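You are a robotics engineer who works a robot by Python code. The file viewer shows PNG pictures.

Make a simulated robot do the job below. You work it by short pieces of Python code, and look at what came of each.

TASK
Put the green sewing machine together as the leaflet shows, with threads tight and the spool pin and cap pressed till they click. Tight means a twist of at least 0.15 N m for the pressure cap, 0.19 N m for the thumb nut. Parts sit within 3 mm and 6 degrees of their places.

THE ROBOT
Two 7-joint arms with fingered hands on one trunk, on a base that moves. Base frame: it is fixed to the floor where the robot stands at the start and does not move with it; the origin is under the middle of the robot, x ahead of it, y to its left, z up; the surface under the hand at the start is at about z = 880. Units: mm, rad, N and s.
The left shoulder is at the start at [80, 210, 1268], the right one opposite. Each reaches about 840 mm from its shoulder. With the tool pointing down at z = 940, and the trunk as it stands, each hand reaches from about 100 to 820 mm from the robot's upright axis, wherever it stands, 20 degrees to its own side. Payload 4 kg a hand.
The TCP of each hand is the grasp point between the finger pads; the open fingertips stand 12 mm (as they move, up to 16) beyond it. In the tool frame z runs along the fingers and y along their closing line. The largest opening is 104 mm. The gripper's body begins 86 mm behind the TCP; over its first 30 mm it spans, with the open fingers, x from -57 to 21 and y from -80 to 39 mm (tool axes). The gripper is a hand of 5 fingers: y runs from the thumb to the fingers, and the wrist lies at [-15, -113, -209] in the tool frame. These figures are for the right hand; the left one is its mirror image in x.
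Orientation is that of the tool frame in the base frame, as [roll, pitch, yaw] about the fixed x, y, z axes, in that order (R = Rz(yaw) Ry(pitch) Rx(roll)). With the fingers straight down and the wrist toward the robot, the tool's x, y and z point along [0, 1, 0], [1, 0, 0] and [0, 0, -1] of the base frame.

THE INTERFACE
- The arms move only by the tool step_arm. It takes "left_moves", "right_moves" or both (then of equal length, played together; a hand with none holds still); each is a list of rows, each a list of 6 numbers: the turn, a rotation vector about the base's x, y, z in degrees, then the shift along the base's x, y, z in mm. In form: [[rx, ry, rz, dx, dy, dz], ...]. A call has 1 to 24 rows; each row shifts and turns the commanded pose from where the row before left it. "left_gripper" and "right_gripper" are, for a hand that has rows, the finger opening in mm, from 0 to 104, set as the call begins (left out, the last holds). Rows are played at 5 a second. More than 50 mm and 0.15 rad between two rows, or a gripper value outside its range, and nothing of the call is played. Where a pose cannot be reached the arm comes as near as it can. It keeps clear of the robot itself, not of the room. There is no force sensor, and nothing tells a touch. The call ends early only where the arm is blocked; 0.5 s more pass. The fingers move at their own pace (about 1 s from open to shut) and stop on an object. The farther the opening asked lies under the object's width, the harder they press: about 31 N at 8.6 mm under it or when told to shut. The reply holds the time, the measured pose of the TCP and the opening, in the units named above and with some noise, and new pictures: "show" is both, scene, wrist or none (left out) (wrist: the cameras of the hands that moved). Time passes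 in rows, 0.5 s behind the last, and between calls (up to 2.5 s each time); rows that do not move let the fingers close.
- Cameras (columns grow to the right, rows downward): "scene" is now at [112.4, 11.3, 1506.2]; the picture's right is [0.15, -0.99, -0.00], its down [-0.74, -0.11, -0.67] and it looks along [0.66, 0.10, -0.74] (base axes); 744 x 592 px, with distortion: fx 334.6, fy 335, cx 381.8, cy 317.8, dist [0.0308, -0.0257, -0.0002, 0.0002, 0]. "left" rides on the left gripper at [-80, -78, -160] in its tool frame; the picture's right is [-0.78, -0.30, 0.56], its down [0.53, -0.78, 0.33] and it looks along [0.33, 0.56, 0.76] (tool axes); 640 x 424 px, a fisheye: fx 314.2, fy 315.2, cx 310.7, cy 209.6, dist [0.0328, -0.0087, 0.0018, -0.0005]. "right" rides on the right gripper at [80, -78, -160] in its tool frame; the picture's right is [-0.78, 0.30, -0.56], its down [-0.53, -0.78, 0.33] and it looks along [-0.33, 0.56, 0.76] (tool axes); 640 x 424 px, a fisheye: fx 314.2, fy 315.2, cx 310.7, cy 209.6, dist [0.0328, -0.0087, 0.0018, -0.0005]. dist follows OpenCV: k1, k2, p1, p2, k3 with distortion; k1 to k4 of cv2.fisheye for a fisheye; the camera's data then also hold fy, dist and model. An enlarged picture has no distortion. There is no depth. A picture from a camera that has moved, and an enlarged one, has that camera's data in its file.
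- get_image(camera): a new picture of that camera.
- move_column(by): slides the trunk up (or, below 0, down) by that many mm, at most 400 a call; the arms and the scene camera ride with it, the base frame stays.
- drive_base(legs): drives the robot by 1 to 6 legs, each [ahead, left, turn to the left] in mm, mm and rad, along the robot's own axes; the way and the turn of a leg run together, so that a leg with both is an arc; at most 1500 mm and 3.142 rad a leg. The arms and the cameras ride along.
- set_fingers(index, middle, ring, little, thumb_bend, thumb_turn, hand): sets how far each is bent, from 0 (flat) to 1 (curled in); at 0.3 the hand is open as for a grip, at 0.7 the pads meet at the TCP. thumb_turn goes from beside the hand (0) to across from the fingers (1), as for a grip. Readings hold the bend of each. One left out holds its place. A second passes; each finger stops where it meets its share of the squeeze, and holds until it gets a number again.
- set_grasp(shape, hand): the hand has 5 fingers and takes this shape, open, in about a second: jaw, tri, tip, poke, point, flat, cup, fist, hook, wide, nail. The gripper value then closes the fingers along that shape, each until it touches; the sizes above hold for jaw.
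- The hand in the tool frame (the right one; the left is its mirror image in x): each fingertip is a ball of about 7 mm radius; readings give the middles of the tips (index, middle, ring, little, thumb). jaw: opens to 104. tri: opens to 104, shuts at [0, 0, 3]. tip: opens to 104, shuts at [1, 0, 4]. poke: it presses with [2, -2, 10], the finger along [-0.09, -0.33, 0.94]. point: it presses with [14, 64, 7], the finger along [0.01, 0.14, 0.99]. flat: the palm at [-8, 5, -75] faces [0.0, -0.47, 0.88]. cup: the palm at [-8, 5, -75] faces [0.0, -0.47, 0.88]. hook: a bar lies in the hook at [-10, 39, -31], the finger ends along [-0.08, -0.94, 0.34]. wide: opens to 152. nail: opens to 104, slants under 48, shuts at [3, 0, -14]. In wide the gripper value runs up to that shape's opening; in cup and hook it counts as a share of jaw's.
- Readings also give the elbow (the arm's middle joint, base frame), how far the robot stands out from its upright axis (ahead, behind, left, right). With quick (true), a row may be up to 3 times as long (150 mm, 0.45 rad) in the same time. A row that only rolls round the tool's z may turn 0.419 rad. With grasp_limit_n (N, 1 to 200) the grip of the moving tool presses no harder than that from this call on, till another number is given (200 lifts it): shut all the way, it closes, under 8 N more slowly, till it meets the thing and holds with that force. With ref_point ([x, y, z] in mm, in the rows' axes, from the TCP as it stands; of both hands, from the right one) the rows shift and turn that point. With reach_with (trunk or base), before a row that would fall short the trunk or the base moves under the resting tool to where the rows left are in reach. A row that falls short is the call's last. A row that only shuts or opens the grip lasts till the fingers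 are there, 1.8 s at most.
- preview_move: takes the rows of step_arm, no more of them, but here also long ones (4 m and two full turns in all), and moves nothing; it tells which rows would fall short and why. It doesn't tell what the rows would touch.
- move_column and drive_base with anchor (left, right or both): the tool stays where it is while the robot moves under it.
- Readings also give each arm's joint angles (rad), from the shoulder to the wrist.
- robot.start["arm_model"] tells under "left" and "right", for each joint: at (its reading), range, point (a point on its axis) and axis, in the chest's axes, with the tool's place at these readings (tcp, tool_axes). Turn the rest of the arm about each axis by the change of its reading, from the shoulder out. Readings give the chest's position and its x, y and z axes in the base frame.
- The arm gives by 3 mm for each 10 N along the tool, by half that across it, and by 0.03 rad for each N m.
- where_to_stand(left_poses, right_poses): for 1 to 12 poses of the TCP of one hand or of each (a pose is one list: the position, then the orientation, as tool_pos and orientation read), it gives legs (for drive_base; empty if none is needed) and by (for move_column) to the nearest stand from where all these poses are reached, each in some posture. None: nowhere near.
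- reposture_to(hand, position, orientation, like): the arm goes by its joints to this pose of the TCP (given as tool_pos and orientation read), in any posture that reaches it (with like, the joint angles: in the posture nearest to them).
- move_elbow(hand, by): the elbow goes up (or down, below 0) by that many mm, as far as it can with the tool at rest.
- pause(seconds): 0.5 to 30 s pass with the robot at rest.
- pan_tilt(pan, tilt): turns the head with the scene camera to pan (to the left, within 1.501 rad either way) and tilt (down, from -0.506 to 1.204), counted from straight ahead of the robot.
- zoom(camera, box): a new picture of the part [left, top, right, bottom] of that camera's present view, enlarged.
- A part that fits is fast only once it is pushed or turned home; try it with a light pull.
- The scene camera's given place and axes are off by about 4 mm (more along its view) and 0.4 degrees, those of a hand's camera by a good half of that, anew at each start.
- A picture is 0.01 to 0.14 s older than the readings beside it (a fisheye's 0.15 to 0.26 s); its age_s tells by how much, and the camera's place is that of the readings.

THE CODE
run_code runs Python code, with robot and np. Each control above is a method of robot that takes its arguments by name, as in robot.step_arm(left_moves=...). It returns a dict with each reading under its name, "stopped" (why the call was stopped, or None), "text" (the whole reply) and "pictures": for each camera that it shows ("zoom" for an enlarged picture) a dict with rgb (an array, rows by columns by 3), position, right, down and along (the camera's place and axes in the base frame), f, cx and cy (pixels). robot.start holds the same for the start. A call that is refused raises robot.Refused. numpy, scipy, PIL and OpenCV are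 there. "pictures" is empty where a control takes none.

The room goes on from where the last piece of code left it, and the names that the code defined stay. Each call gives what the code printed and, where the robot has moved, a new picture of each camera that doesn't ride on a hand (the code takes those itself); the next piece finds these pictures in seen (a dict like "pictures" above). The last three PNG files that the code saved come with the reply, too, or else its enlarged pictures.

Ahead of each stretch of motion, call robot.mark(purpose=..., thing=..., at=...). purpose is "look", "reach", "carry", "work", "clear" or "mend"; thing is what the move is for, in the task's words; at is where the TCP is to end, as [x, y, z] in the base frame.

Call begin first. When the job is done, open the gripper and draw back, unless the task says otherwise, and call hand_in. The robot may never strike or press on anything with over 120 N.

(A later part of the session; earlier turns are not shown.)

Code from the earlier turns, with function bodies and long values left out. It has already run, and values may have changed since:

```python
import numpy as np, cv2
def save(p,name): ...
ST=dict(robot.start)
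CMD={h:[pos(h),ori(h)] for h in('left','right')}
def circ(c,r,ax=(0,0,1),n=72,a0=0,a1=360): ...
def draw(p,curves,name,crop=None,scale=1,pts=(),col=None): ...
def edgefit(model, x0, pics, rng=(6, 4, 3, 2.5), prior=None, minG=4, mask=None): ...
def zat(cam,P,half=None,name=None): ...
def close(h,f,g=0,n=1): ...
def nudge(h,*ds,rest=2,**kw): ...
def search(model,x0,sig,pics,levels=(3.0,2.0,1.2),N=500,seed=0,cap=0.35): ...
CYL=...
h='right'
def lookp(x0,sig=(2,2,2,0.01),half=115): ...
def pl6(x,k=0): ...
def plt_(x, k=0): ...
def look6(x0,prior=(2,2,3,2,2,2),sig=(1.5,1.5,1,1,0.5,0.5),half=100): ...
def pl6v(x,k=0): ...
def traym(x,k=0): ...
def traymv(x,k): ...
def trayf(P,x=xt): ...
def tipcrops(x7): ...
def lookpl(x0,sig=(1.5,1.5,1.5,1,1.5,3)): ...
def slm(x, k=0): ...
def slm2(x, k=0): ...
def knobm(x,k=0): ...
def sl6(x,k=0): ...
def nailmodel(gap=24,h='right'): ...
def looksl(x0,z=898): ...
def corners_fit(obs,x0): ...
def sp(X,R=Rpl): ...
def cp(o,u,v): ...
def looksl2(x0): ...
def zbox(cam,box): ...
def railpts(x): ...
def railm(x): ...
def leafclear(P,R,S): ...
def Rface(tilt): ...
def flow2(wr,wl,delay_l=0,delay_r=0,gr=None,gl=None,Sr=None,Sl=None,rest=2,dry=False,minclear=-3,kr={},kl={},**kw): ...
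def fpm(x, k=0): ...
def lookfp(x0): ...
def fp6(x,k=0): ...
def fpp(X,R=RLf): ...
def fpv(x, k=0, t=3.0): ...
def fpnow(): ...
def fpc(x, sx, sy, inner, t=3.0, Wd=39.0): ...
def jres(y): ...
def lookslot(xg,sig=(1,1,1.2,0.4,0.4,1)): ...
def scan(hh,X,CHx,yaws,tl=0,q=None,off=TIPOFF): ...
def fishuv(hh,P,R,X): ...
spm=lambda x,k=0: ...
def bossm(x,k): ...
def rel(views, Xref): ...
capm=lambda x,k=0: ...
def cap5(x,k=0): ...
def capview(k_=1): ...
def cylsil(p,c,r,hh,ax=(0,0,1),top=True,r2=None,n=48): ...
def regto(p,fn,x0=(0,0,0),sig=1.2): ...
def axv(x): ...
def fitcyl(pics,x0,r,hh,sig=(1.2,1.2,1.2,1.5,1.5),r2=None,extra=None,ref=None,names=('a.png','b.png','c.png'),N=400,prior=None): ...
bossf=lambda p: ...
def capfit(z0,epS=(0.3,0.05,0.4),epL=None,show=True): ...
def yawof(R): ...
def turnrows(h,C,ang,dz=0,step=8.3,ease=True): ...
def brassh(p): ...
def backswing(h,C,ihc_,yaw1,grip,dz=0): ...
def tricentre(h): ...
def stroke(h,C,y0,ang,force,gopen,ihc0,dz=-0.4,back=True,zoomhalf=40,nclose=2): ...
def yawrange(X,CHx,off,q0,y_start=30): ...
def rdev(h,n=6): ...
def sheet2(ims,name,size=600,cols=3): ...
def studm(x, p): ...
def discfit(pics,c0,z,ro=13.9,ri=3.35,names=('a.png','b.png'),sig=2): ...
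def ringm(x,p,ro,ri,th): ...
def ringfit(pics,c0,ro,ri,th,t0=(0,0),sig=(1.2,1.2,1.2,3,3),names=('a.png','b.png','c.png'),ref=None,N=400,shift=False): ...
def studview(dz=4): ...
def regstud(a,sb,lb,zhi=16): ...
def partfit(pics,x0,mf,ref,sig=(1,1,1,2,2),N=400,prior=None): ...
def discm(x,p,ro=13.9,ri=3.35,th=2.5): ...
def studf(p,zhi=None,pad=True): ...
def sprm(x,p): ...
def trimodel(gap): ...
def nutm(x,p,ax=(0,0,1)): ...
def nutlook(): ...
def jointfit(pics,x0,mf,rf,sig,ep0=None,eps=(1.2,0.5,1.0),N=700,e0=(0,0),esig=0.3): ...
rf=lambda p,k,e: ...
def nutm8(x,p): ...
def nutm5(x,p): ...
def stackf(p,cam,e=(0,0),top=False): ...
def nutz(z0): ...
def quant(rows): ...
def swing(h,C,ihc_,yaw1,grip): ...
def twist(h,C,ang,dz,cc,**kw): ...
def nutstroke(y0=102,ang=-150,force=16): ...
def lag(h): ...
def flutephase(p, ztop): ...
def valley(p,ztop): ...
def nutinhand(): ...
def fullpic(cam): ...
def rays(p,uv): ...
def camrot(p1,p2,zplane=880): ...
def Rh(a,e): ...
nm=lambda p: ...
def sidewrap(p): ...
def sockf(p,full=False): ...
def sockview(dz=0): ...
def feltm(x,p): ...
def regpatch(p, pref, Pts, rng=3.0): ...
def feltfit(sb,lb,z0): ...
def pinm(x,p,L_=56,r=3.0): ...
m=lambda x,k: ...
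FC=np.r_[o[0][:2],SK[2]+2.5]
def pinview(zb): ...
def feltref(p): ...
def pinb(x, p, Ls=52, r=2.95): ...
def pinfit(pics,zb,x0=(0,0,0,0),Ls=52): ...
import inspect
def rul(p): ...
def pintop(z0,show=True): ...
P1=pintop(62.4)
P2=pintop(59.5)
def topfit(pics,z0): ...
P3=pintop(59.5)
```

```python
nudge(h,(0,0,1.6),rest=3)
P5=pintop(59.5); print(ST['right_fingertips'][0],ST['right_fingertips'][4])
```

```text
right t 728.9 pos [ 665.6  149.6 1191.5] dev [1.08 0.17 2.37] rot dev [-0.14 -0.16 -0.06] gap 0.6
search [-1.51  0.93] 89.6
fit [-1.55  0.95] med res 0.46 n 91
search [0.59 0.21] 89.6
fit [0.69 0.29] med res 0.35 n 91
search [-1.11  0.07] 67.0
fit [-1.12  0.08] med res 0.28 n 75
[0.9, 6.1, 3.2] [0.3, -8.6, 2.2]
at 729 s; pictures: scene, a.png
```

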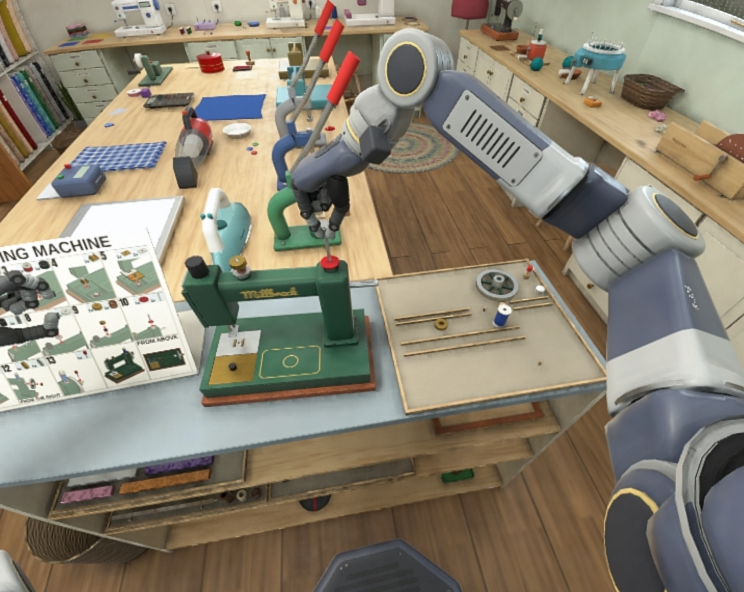

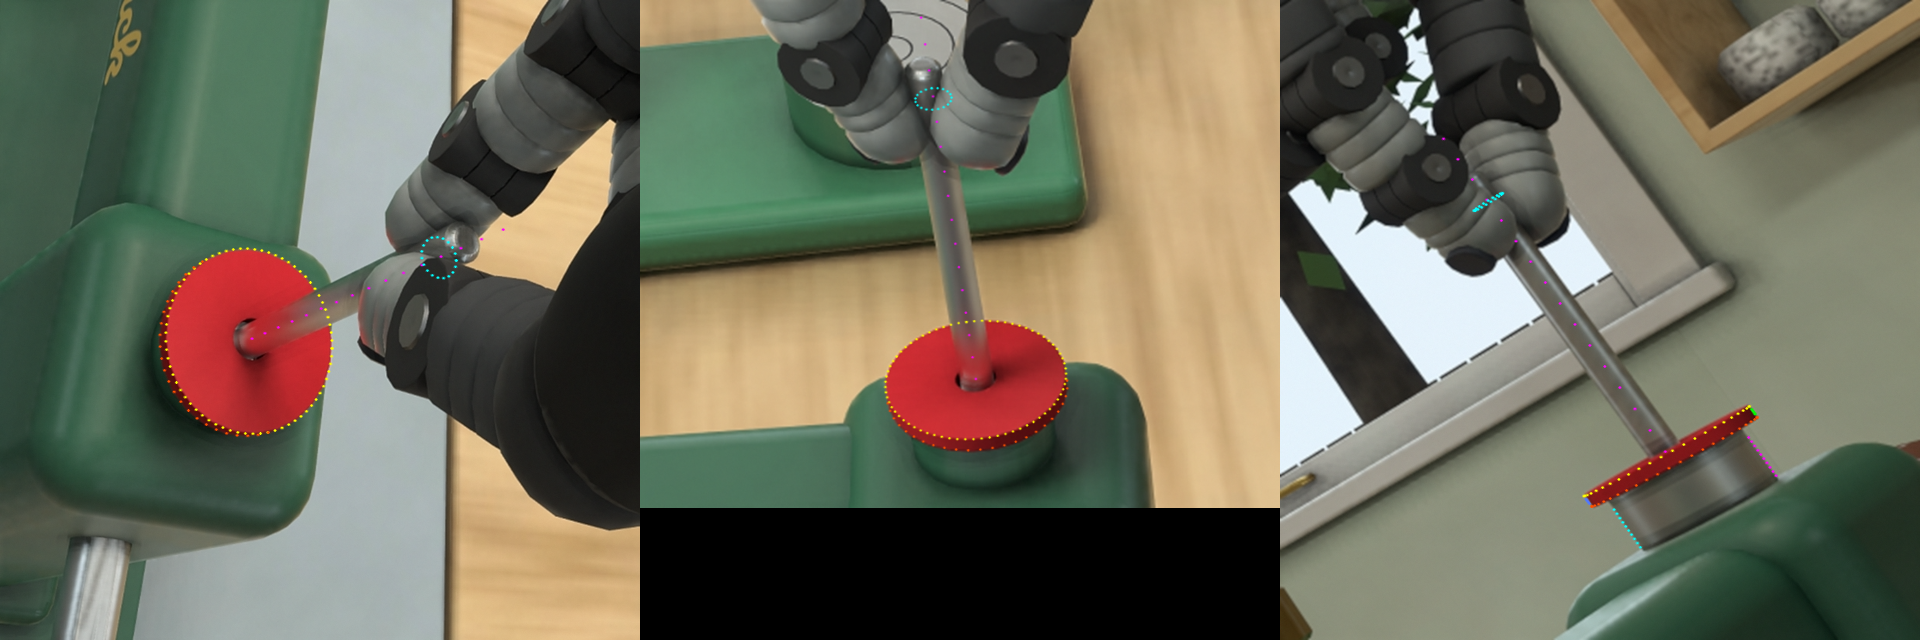

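```python
robot.mark(purpose='mend',thing='spool pin',at=[664.8,150.3,1199.5])
nudge(h,(0,0,4),(0,0,4),rest=3)
P6=pintop(73); print(ST['right_fingertips'][0],ST['right_fingertips'][4])
```

```text
right t 729.9 pos [ 663.4  149.5 1197.8] dev [-1.12  0.07  0.67] rot dev [-0.17 -0.09 -0.17] gap 0.6
search [-1.18  0.07] 89.2
fit [-1.08  0.1 ] med res 0.19 n 92
search [-0.44 -0.03] 89.5
fit [-0.37  0.07] med res 0.19 n 91
search [-1.92  0.69] 64.8
fit [-1.69  0.58] med res 0.34 n 63
[0.9, 6.1, 3.2] [0.3, -8.6, 2.2]
at 730 s; pictures: scene, a.png
```

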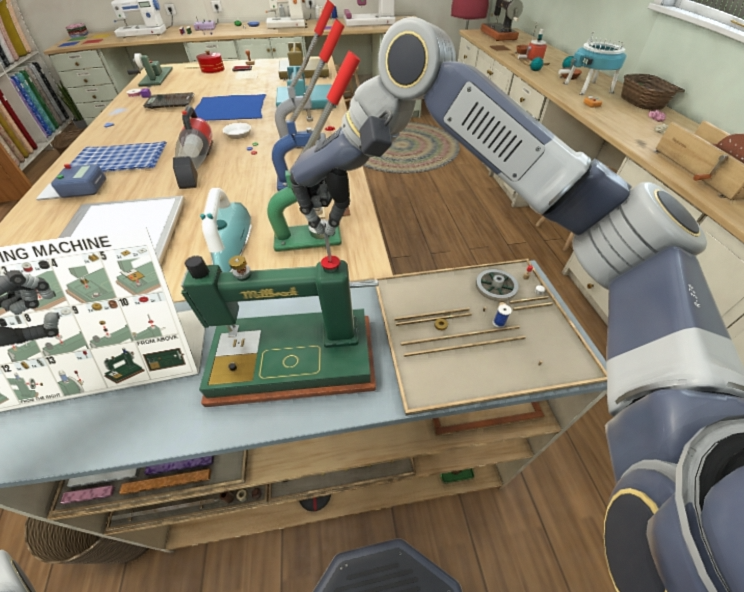

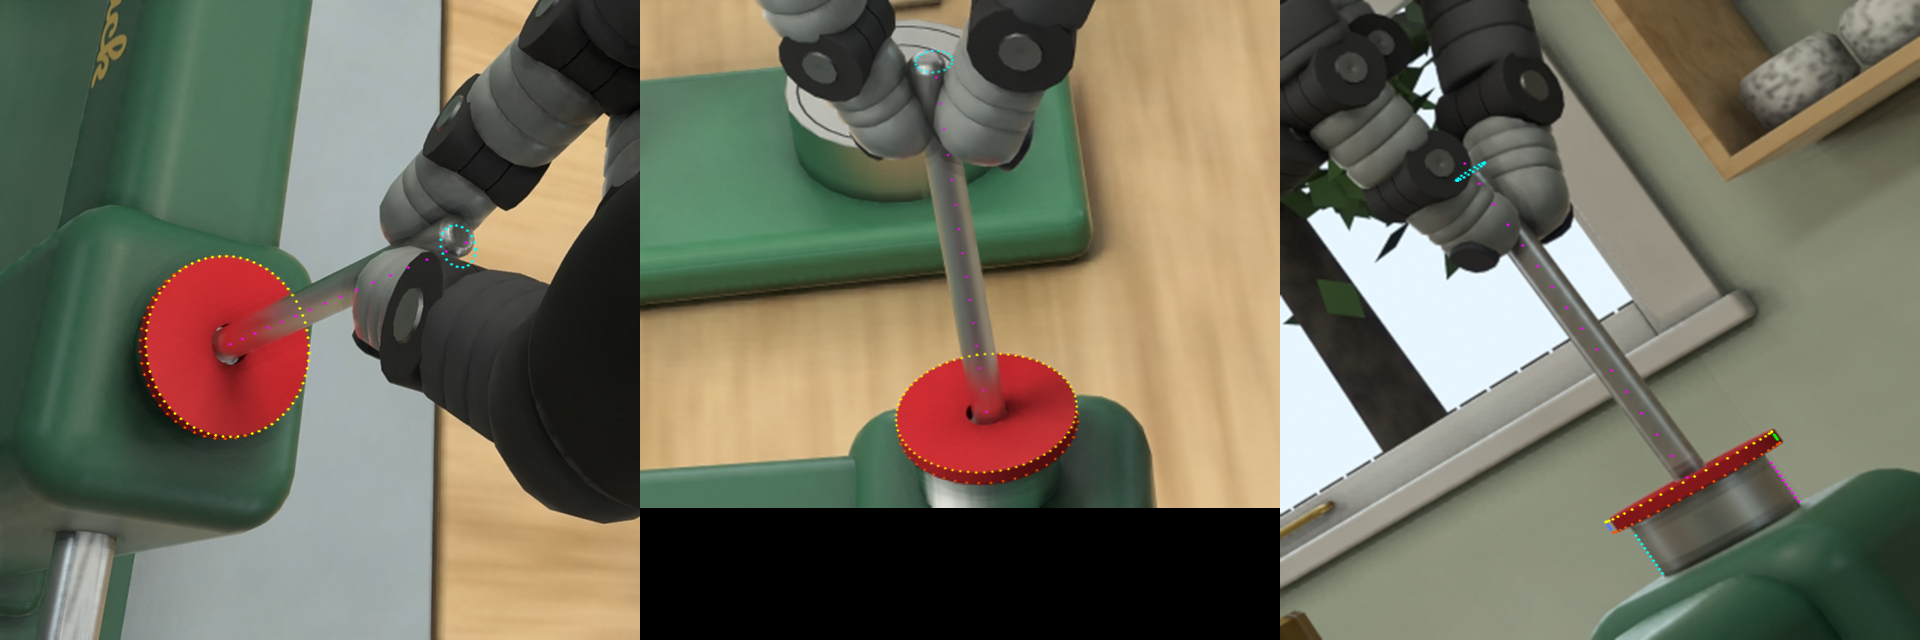

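```python
def colpts():
    # points round the socket's base and column top
    return None
def regsock(pics):
    for p_ in pics[1:]:
        regto(p_,lambda p:sockf(p),sig=1.5)
def pinline(pics,x0):
    m=lambda x,k:[np.linspace(q[0],q[-1],50) for q in cylsil(pics[k],FC+[x[0],x[1],2]+axv(x[2:4])*40,2.95,40,axv(x[2:4]),top=False)[2:]]
    x=search(m,x0,[1,1,1,1],pics,N=500); x=edgefit(m,x,pics,rng=(2.5,2)); return x,m
out=[]
for P_ in (P1,P6):
    regsock(P_); x,m=pinline(P_[1:],[0,0,0,0]); print('PIN',x)
    out+=[draw(p_,m(x,k)+sockf(p_),None) for k,p_ in enumerate(P_[1:])]
sheet2(out,'a.png',size=700,cols=2)
```

```text
search [ 0.01 -2.01] 31.0
fit [-0.03 -1.82] med res 0.2 n 34
search [-0.87 -0.11] 70.9
fit [-0.98 -0.01] med res 0.16 n 76
search [0.28 0.65 0.13 0.13] 167.4
fit [0.23 0.62 0.35 0.28] med res 0.26 n 193
PIN [0.23 0.62 0.35 0.28]
search [-0.75 -3.51] 21.7
fit [-1.06 -3.83] med res 0.24 n 14
search [-1.51  0.23] 71.2
fit [-1.64  0.32] med res 0.18 n 75
search [-0.75  0.09  0.13  1.56] 167.3
fit [-1.    0.14  0.63  1.41] med res 0.22 n 190
PIN [-1.    0.14  0.63  1.41]
at 730 s; pictures: a.png
```

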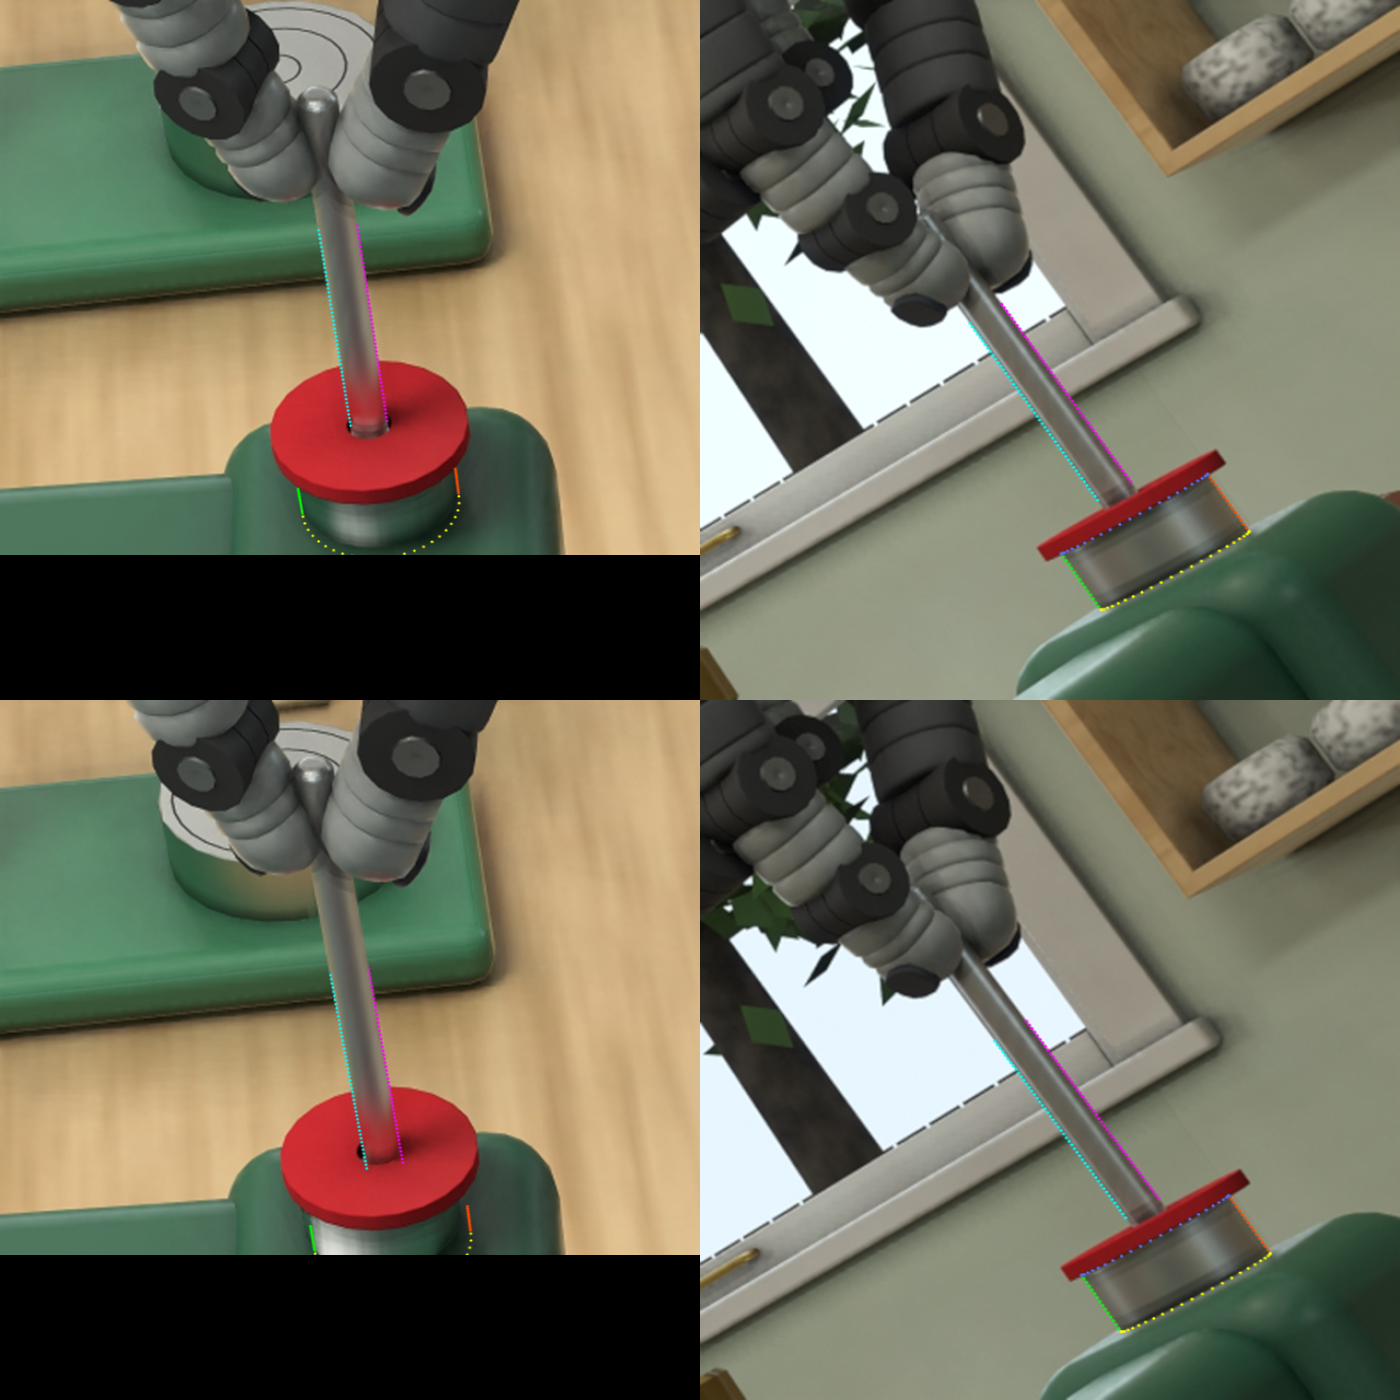

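```python
robot.mark(purpose='mend',thing='spool pin',at=[664.8,151,1185])
nudge(h,(0.5,1.4,0),rest=3)
def chk(z0):
    P_=zat('right',FC+[0,0,20],half=60),zat('scene',FC+[0,0,18],half=30),zat('left',FC+[0,0,22],half=28)
    regsock(P_); x,m=pinline(P_[1:],[0,0,0,0]); print('PIN',x)
    sheet2([draw(p_,m(x,k)+sockf(p_),None) for k,p_ in enumerate(P_[1:])]+[draw(P_[0],[],None)],'a.png',size=640); return P_
P7=chk(72)
```

```text
right t 730.8 pos [ 664.   151.5 1199.1] dev [-1.02  0.67  1.97] rot dev [-0.17 -0.09 -0.17] gap 0.6
search [ 0.09 -1.89] 29.1
fit [ 0.03 -1.91] med res 0.17 n 29
search [-1.43  0.12] 70.7
fit [-1.56  0.13] med res 0.15 n 74
search [-1.28  1.75  0.72  0.78] 166.6
fit [-1.26  1.45  0.65  1.36] med res 0.23 n 191
PIN [-1.26  1.45  0.65  1.36]
at 731 s; pictures: scene, a.png
```

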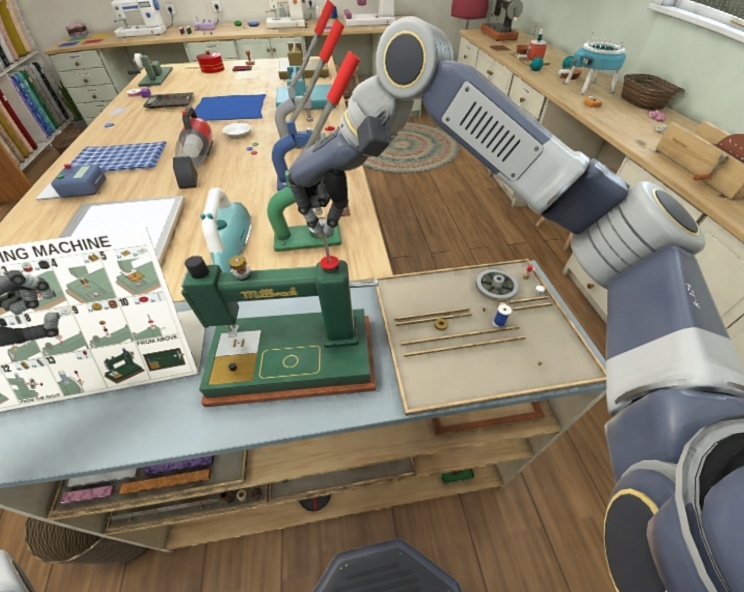

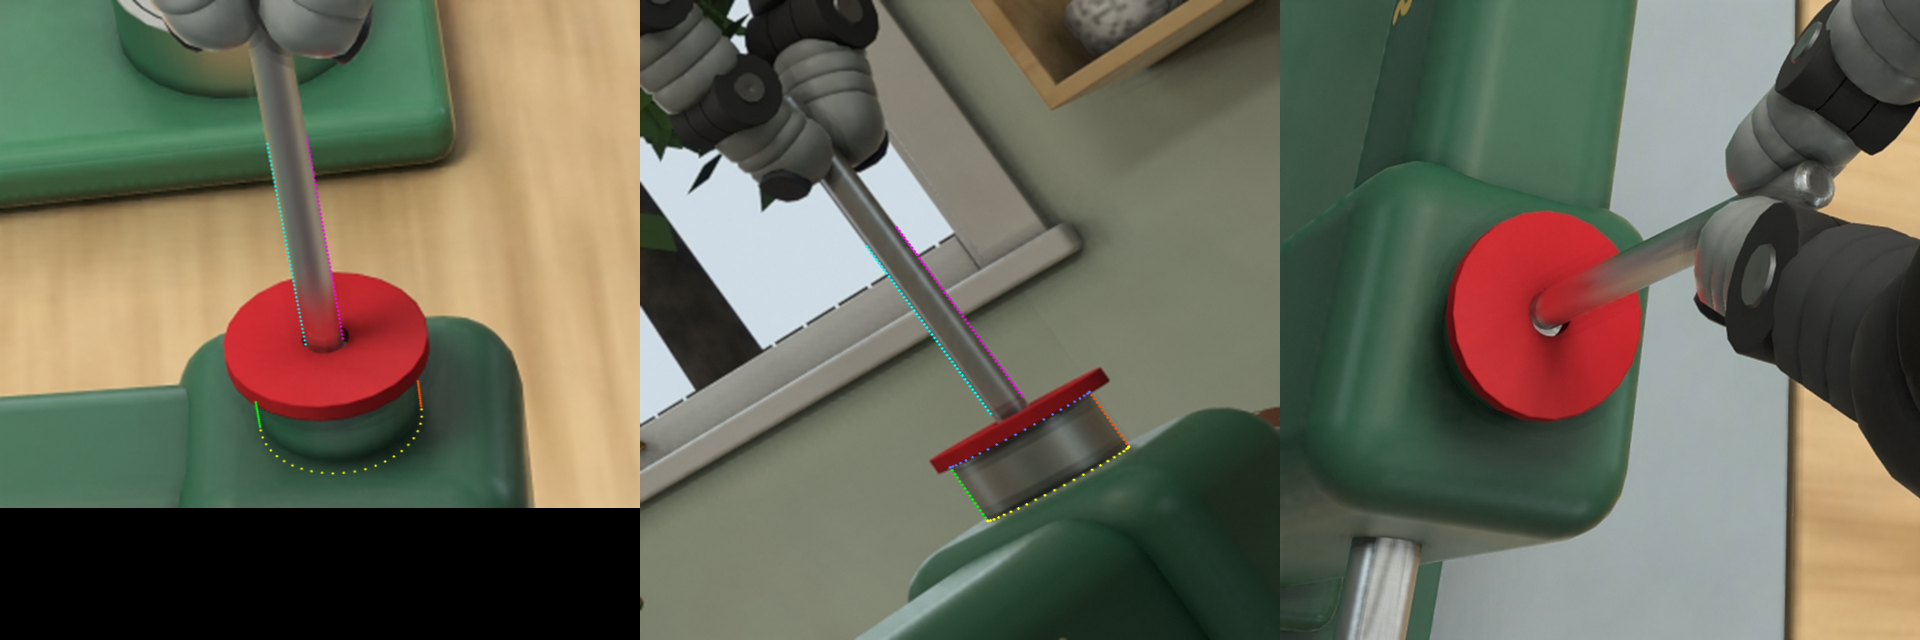

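```python
nudge(h,(1.1,-0.6,-0.8),rest=3)
P7=chk(72)
```

```text
right t 731.7 pos [ 663.8  152.  1198.3] dev [-2.32  1.77  1.97] rot dev [-0.17 -0.09 -0.17] gap 0.6
search [ 0.2  -1.82] 29.9
fit [ 0.19 -1.78] med res 0.23 n 31
search [-1.44  0.22] 71.2
fit [-1.54  0.18] med res 0.14 n 75
search [-0.2   0.67  0.59  1.22] 168.6
fit [-0.29  0.64  0.66  1.34] med res 0.21 n 192
PIN [-0.29  0.64  0.66  1.34]
at 732 s; pictures: scene, a.png
```

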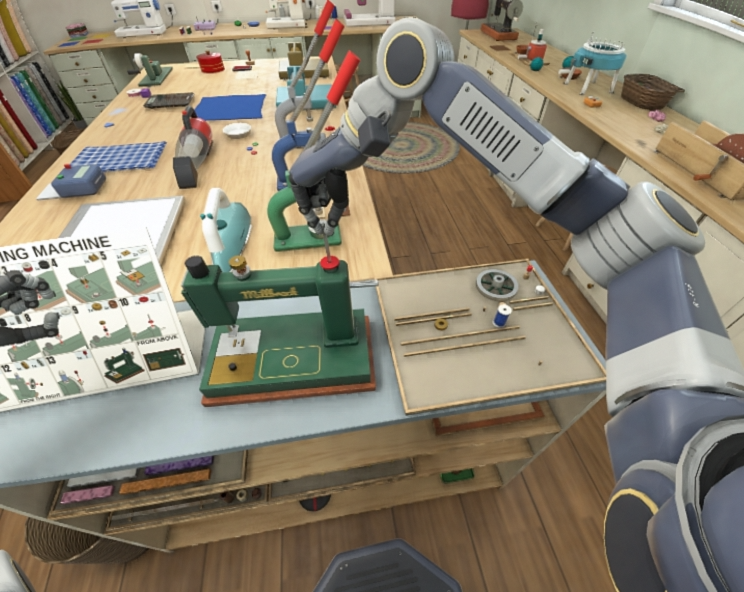

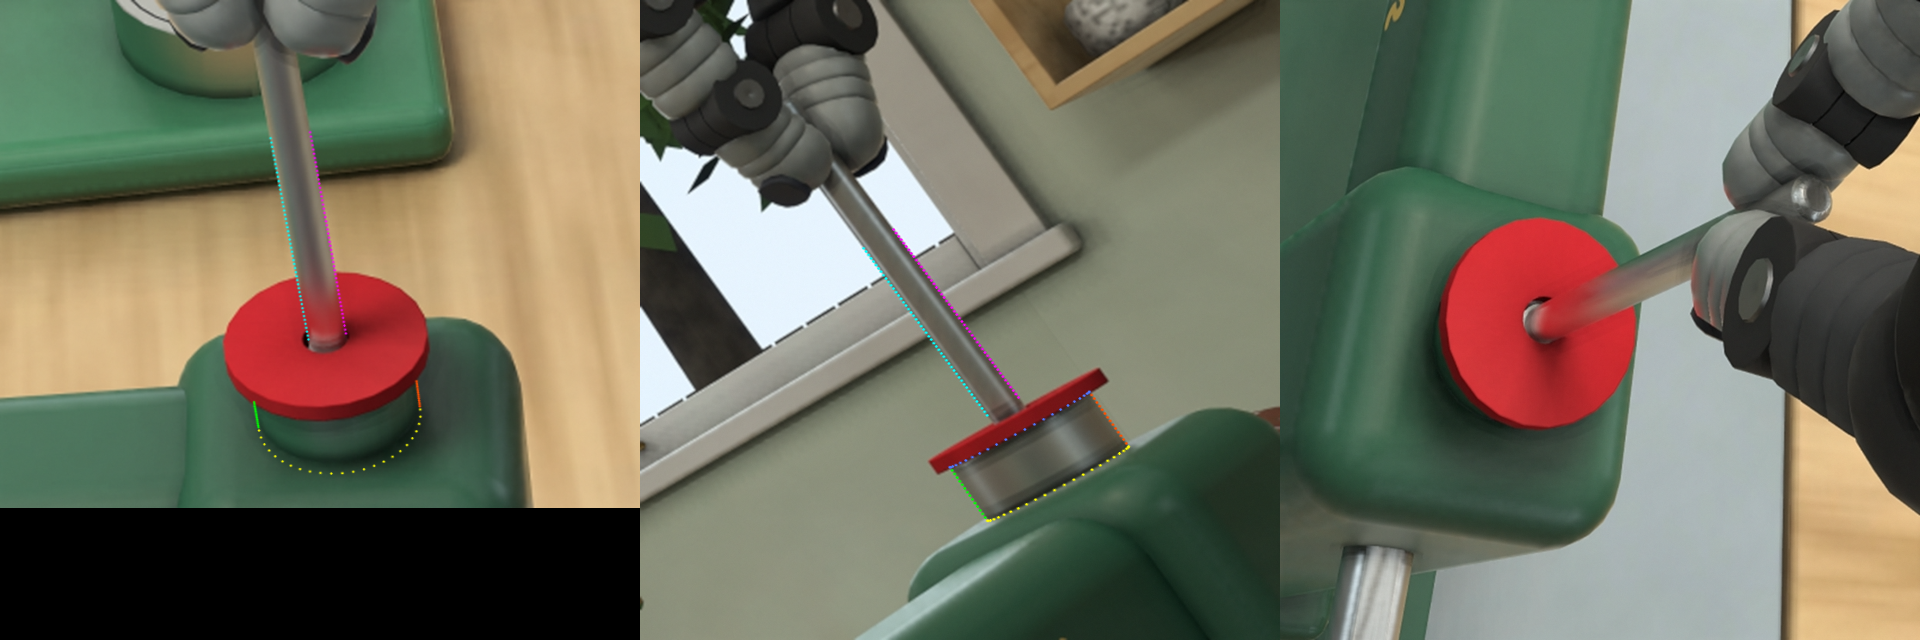

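```python
nudge(h,(0.15,0,-2.5),(0,-0.2,-2.5),rest=3)
P8=pintop(67)
```

```text
right t 732.8 pos [ 665.7  149.7 1192.5] dev [-0.57 -0.33  1.17] rot dev [-0.17 -0.09 -0.17] gap 0.6
search [0.35 1.07] 89.7
fit [0.22 1.03] med res 0.43 n 92
search [0.52 0.26] 89.6
fit [0.52 0.37] med res 0.21 n 90
search [-1.35  0.27] 67.1
fit [-1.35  0.28] med res 0.39 n 75
at 733 s; pictures: scene, a.png
```

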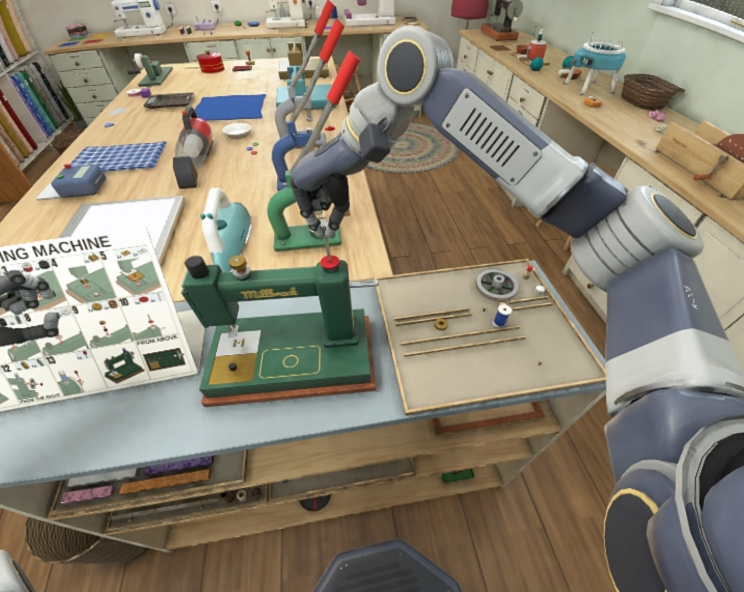

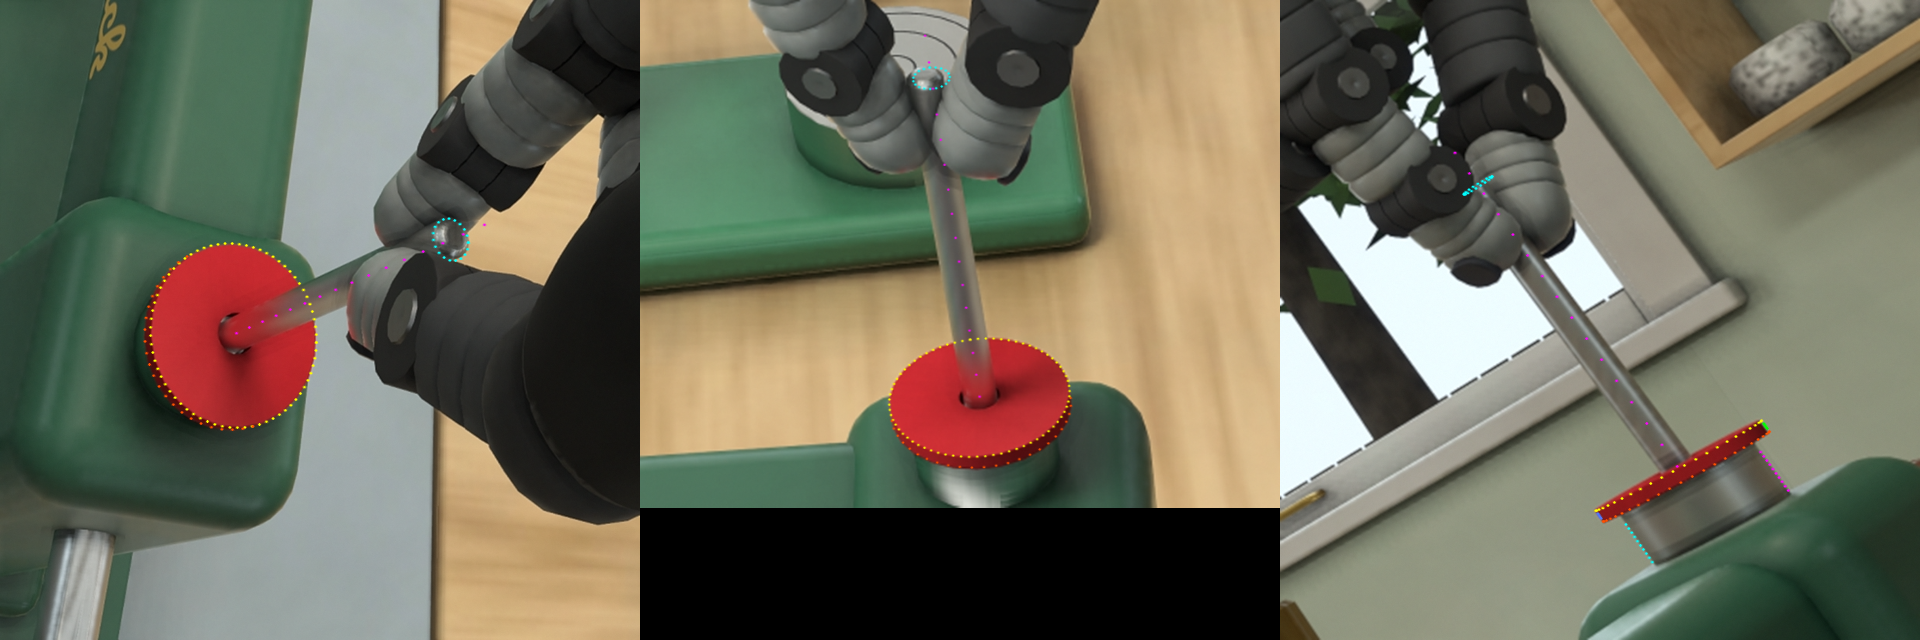

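```python
nudge(h,(-0.5,-0.2,-4),(-0.5,-0.2,-3.5),(0,0,-2.5),(0,0,-2.5),(0,0,-1.8),rest=3); print(CMD[h][0])
P9=pintop(59.5)
```

```text
right t 734.5 pos [ 664.8  150.  1183.5] dev [-0.47  0.37  6.47] rot dev [ 0.25 -0.43 -0.35] gap 0.7
[ 665.27  149.63 1177.03]
search [-0.7  1.8] 89.7
fit [-0.56  1.86] med res 0.29 n 92
search [0.54 0.46] 89.5
fit [0.54 0.52] med res 0.25 n 91
search [-2.12 -0.5 ] 66.9
fit [-2.16 -0.44] med res 0.36 n 76
at 735 s; pictures: scene, a.png
```

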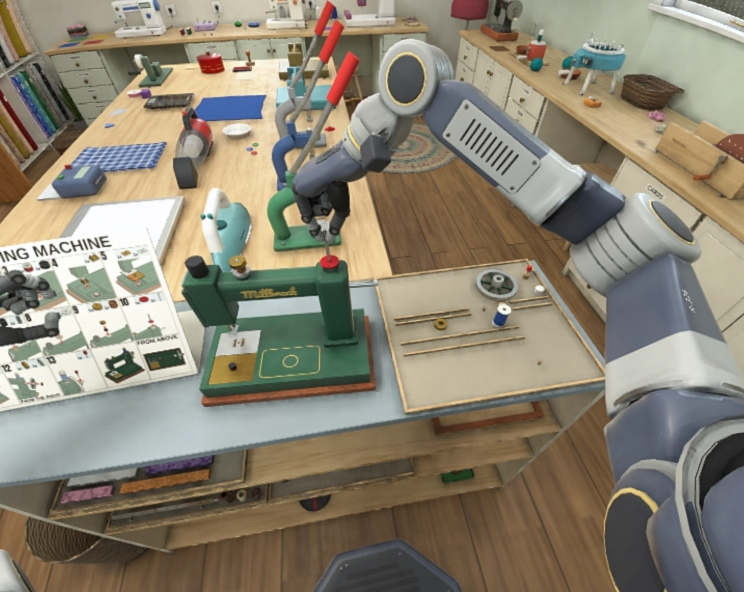

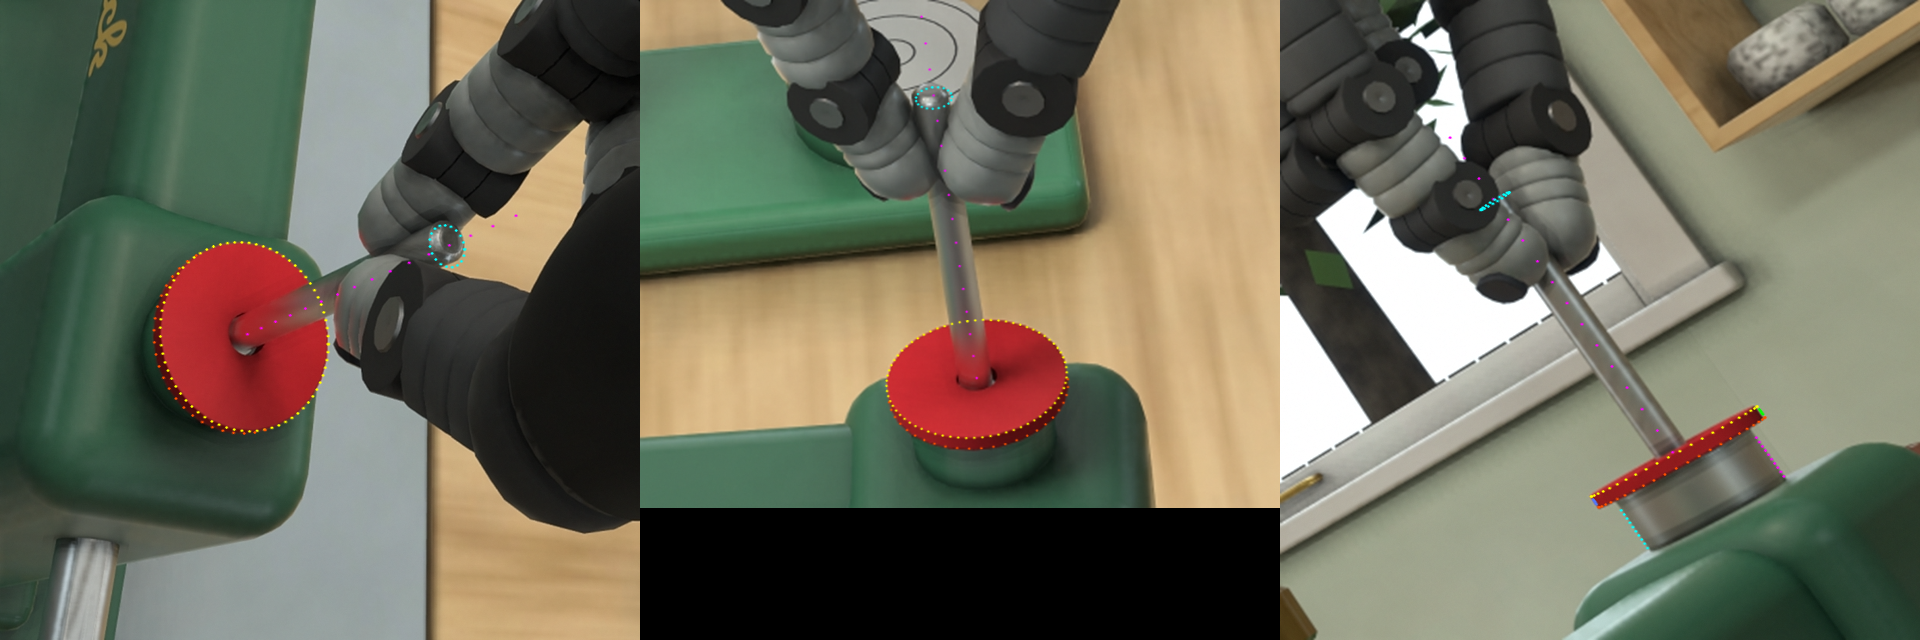

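```python
robot.mark(purpose='work',thing='spool pin',at=[665,150,1186])
nudge(h,(0,0,4),(0,0,3),(0,0,1.6),rest=4); print(CMD[h][0])
P10=pintop(59.5)
```

```text
right t 736.0 pos [ 663.5  150.9 1186.7] dev [-1.77  1.27  1.07] rot dev [-0.17 -0.09 -0.11] gap 0.6
[ 665.27  149.63 1185.63]
search [-0.53  0.68] 89.3
fit [-0.5   0.75] med res 0.51 n 92
search [0.42 0.28] 89.5
fit [0.45 0.39] med res 0.3 n 91
search [0.22 1.36] 66.3
fit [0.1 1.4] med res 0.42 n 75
at 736 s; pictures: scene, a.png
```

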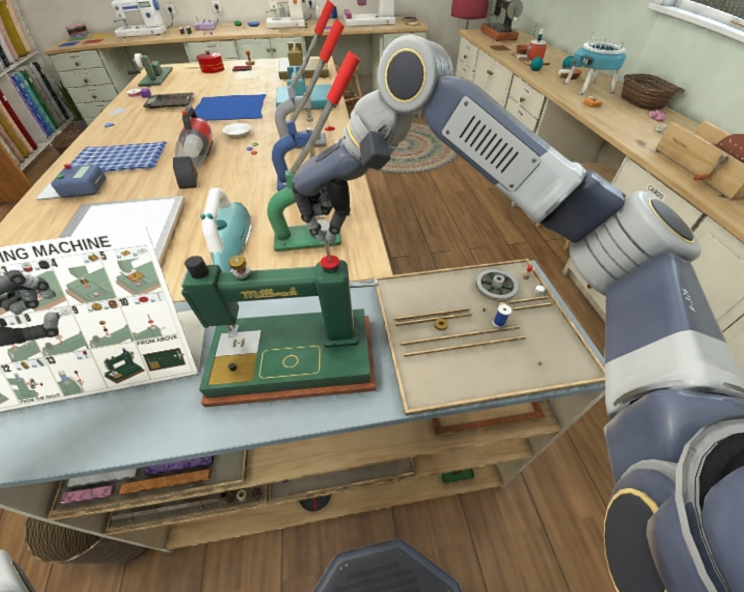

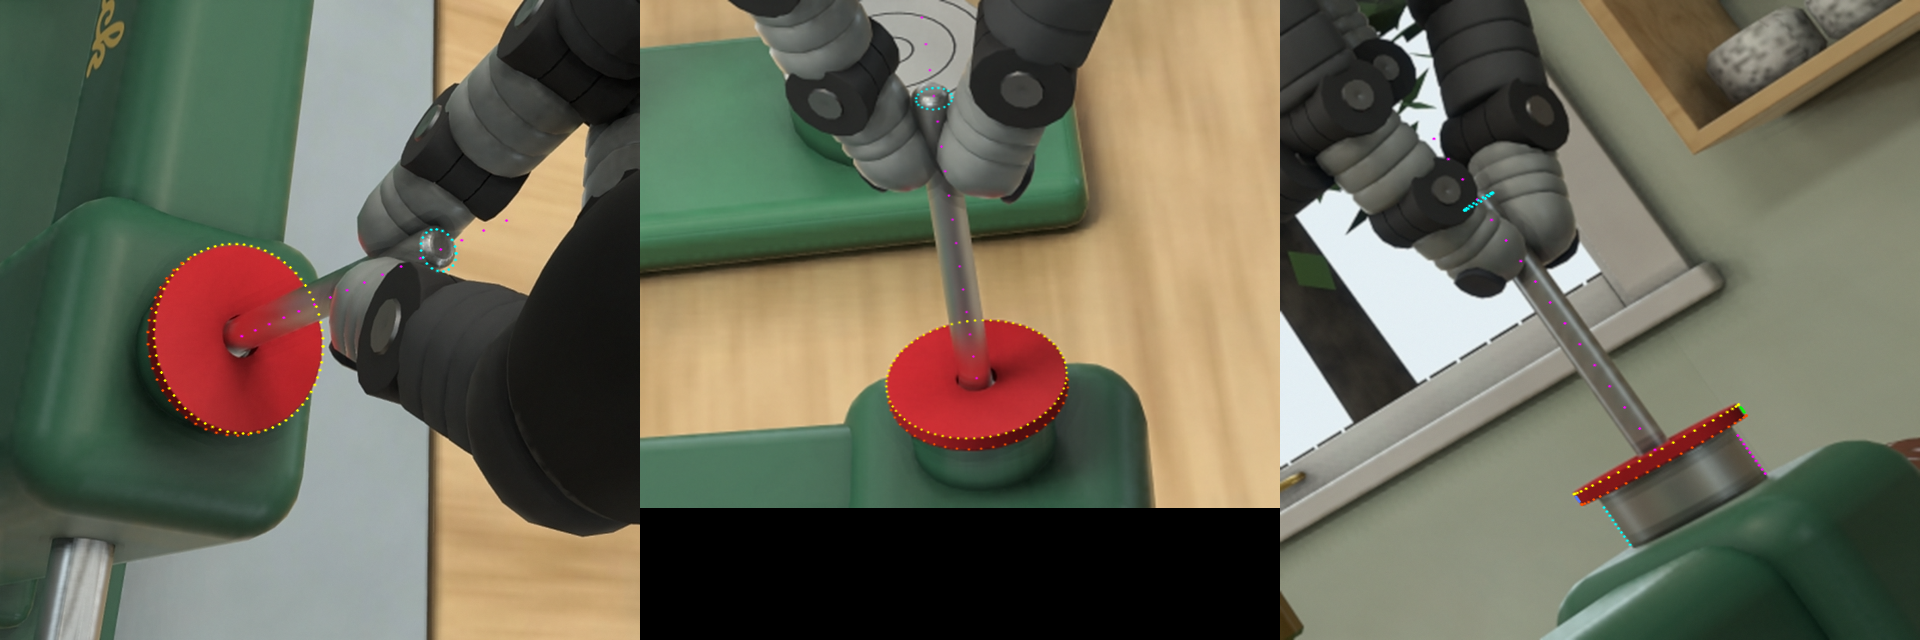

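```python
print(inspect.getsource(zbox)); print(CYL); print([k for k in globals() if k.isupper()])
z1=zbox('scene',[0,345,110,410]); z2=zbox('scene',[95,320,200,400]); z3=zbox('scene',[465,255,560,335])
save(z1,'a.png'); save(z2,'b.png'); save(z3,'c.png')
```

```text
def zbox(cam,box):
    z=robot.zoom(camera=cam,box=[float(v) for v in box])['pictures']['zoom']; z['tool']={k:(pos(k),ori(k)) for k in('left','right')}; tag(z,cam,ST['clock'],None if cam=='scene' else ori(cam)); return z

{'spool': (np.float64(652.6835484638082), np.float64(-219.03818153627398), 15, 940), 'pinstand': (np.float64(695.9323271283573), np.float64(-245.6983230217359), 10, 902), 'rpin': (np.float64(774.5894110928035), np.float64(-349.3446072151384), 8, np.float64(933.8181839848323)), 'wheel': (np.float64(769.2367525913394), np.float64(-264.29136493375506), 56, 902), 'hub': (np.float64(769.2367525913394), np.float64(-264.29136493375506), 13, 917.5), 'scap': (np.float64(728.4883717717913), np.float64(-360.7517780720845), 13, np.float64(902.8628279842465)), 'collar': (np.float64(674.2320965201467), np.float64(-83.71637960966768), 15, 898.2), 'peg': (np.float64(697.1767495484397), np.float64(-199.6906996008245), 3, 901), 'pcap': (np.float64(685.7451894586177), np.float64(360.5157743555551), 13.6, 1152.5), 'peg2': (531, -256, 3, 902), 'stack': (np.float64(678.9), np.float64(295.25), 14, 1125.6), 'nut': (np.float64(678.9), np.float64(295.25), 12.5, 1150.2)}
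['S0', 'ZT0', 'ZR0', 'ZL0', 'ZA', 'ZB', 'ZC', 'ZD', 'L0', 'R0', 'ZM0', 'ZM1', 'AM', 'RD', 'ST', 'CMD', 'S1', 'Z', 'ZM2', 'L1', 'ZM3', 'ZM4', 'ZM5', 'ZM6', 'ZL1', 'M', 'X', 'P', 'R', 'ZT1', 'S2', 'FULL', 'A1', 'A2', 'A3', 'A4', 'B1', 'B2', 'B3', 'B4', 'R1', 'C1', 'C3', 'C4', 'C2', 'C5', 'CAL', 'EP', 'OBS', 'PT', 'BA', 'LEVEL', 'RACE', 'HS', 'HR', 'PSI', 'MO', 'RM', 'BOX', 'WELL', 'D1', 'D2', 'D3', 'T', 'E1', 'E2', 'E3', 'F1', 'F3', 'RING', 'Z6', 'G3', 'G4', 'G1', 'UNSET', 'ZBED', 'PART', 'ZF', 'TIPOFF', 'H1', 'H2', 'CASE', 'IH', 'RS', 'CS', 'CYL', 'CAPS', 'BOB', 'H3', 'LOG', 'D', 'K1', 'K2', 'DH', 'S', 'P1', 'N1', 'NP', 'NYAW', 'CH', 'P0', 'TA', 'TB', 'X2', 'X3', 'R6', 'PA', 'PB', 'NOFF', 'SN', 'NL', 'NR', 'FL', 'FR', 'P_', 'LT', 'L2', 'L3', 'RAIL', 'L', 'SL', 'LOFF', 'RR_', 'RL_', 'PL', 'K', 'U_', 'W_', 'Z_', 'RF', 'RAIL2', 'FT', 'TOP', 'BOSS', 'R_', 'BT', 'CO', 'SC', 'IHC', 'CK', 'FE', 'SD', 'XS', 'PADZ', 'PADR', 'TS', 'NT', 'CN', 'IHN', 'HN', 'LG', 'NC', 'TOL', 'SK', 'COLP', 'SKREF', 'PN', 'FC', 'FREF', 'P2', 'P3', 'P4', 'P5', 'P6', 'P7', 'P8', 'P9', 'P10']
at 736 s; pictures: a.png, b.png, c.png
```

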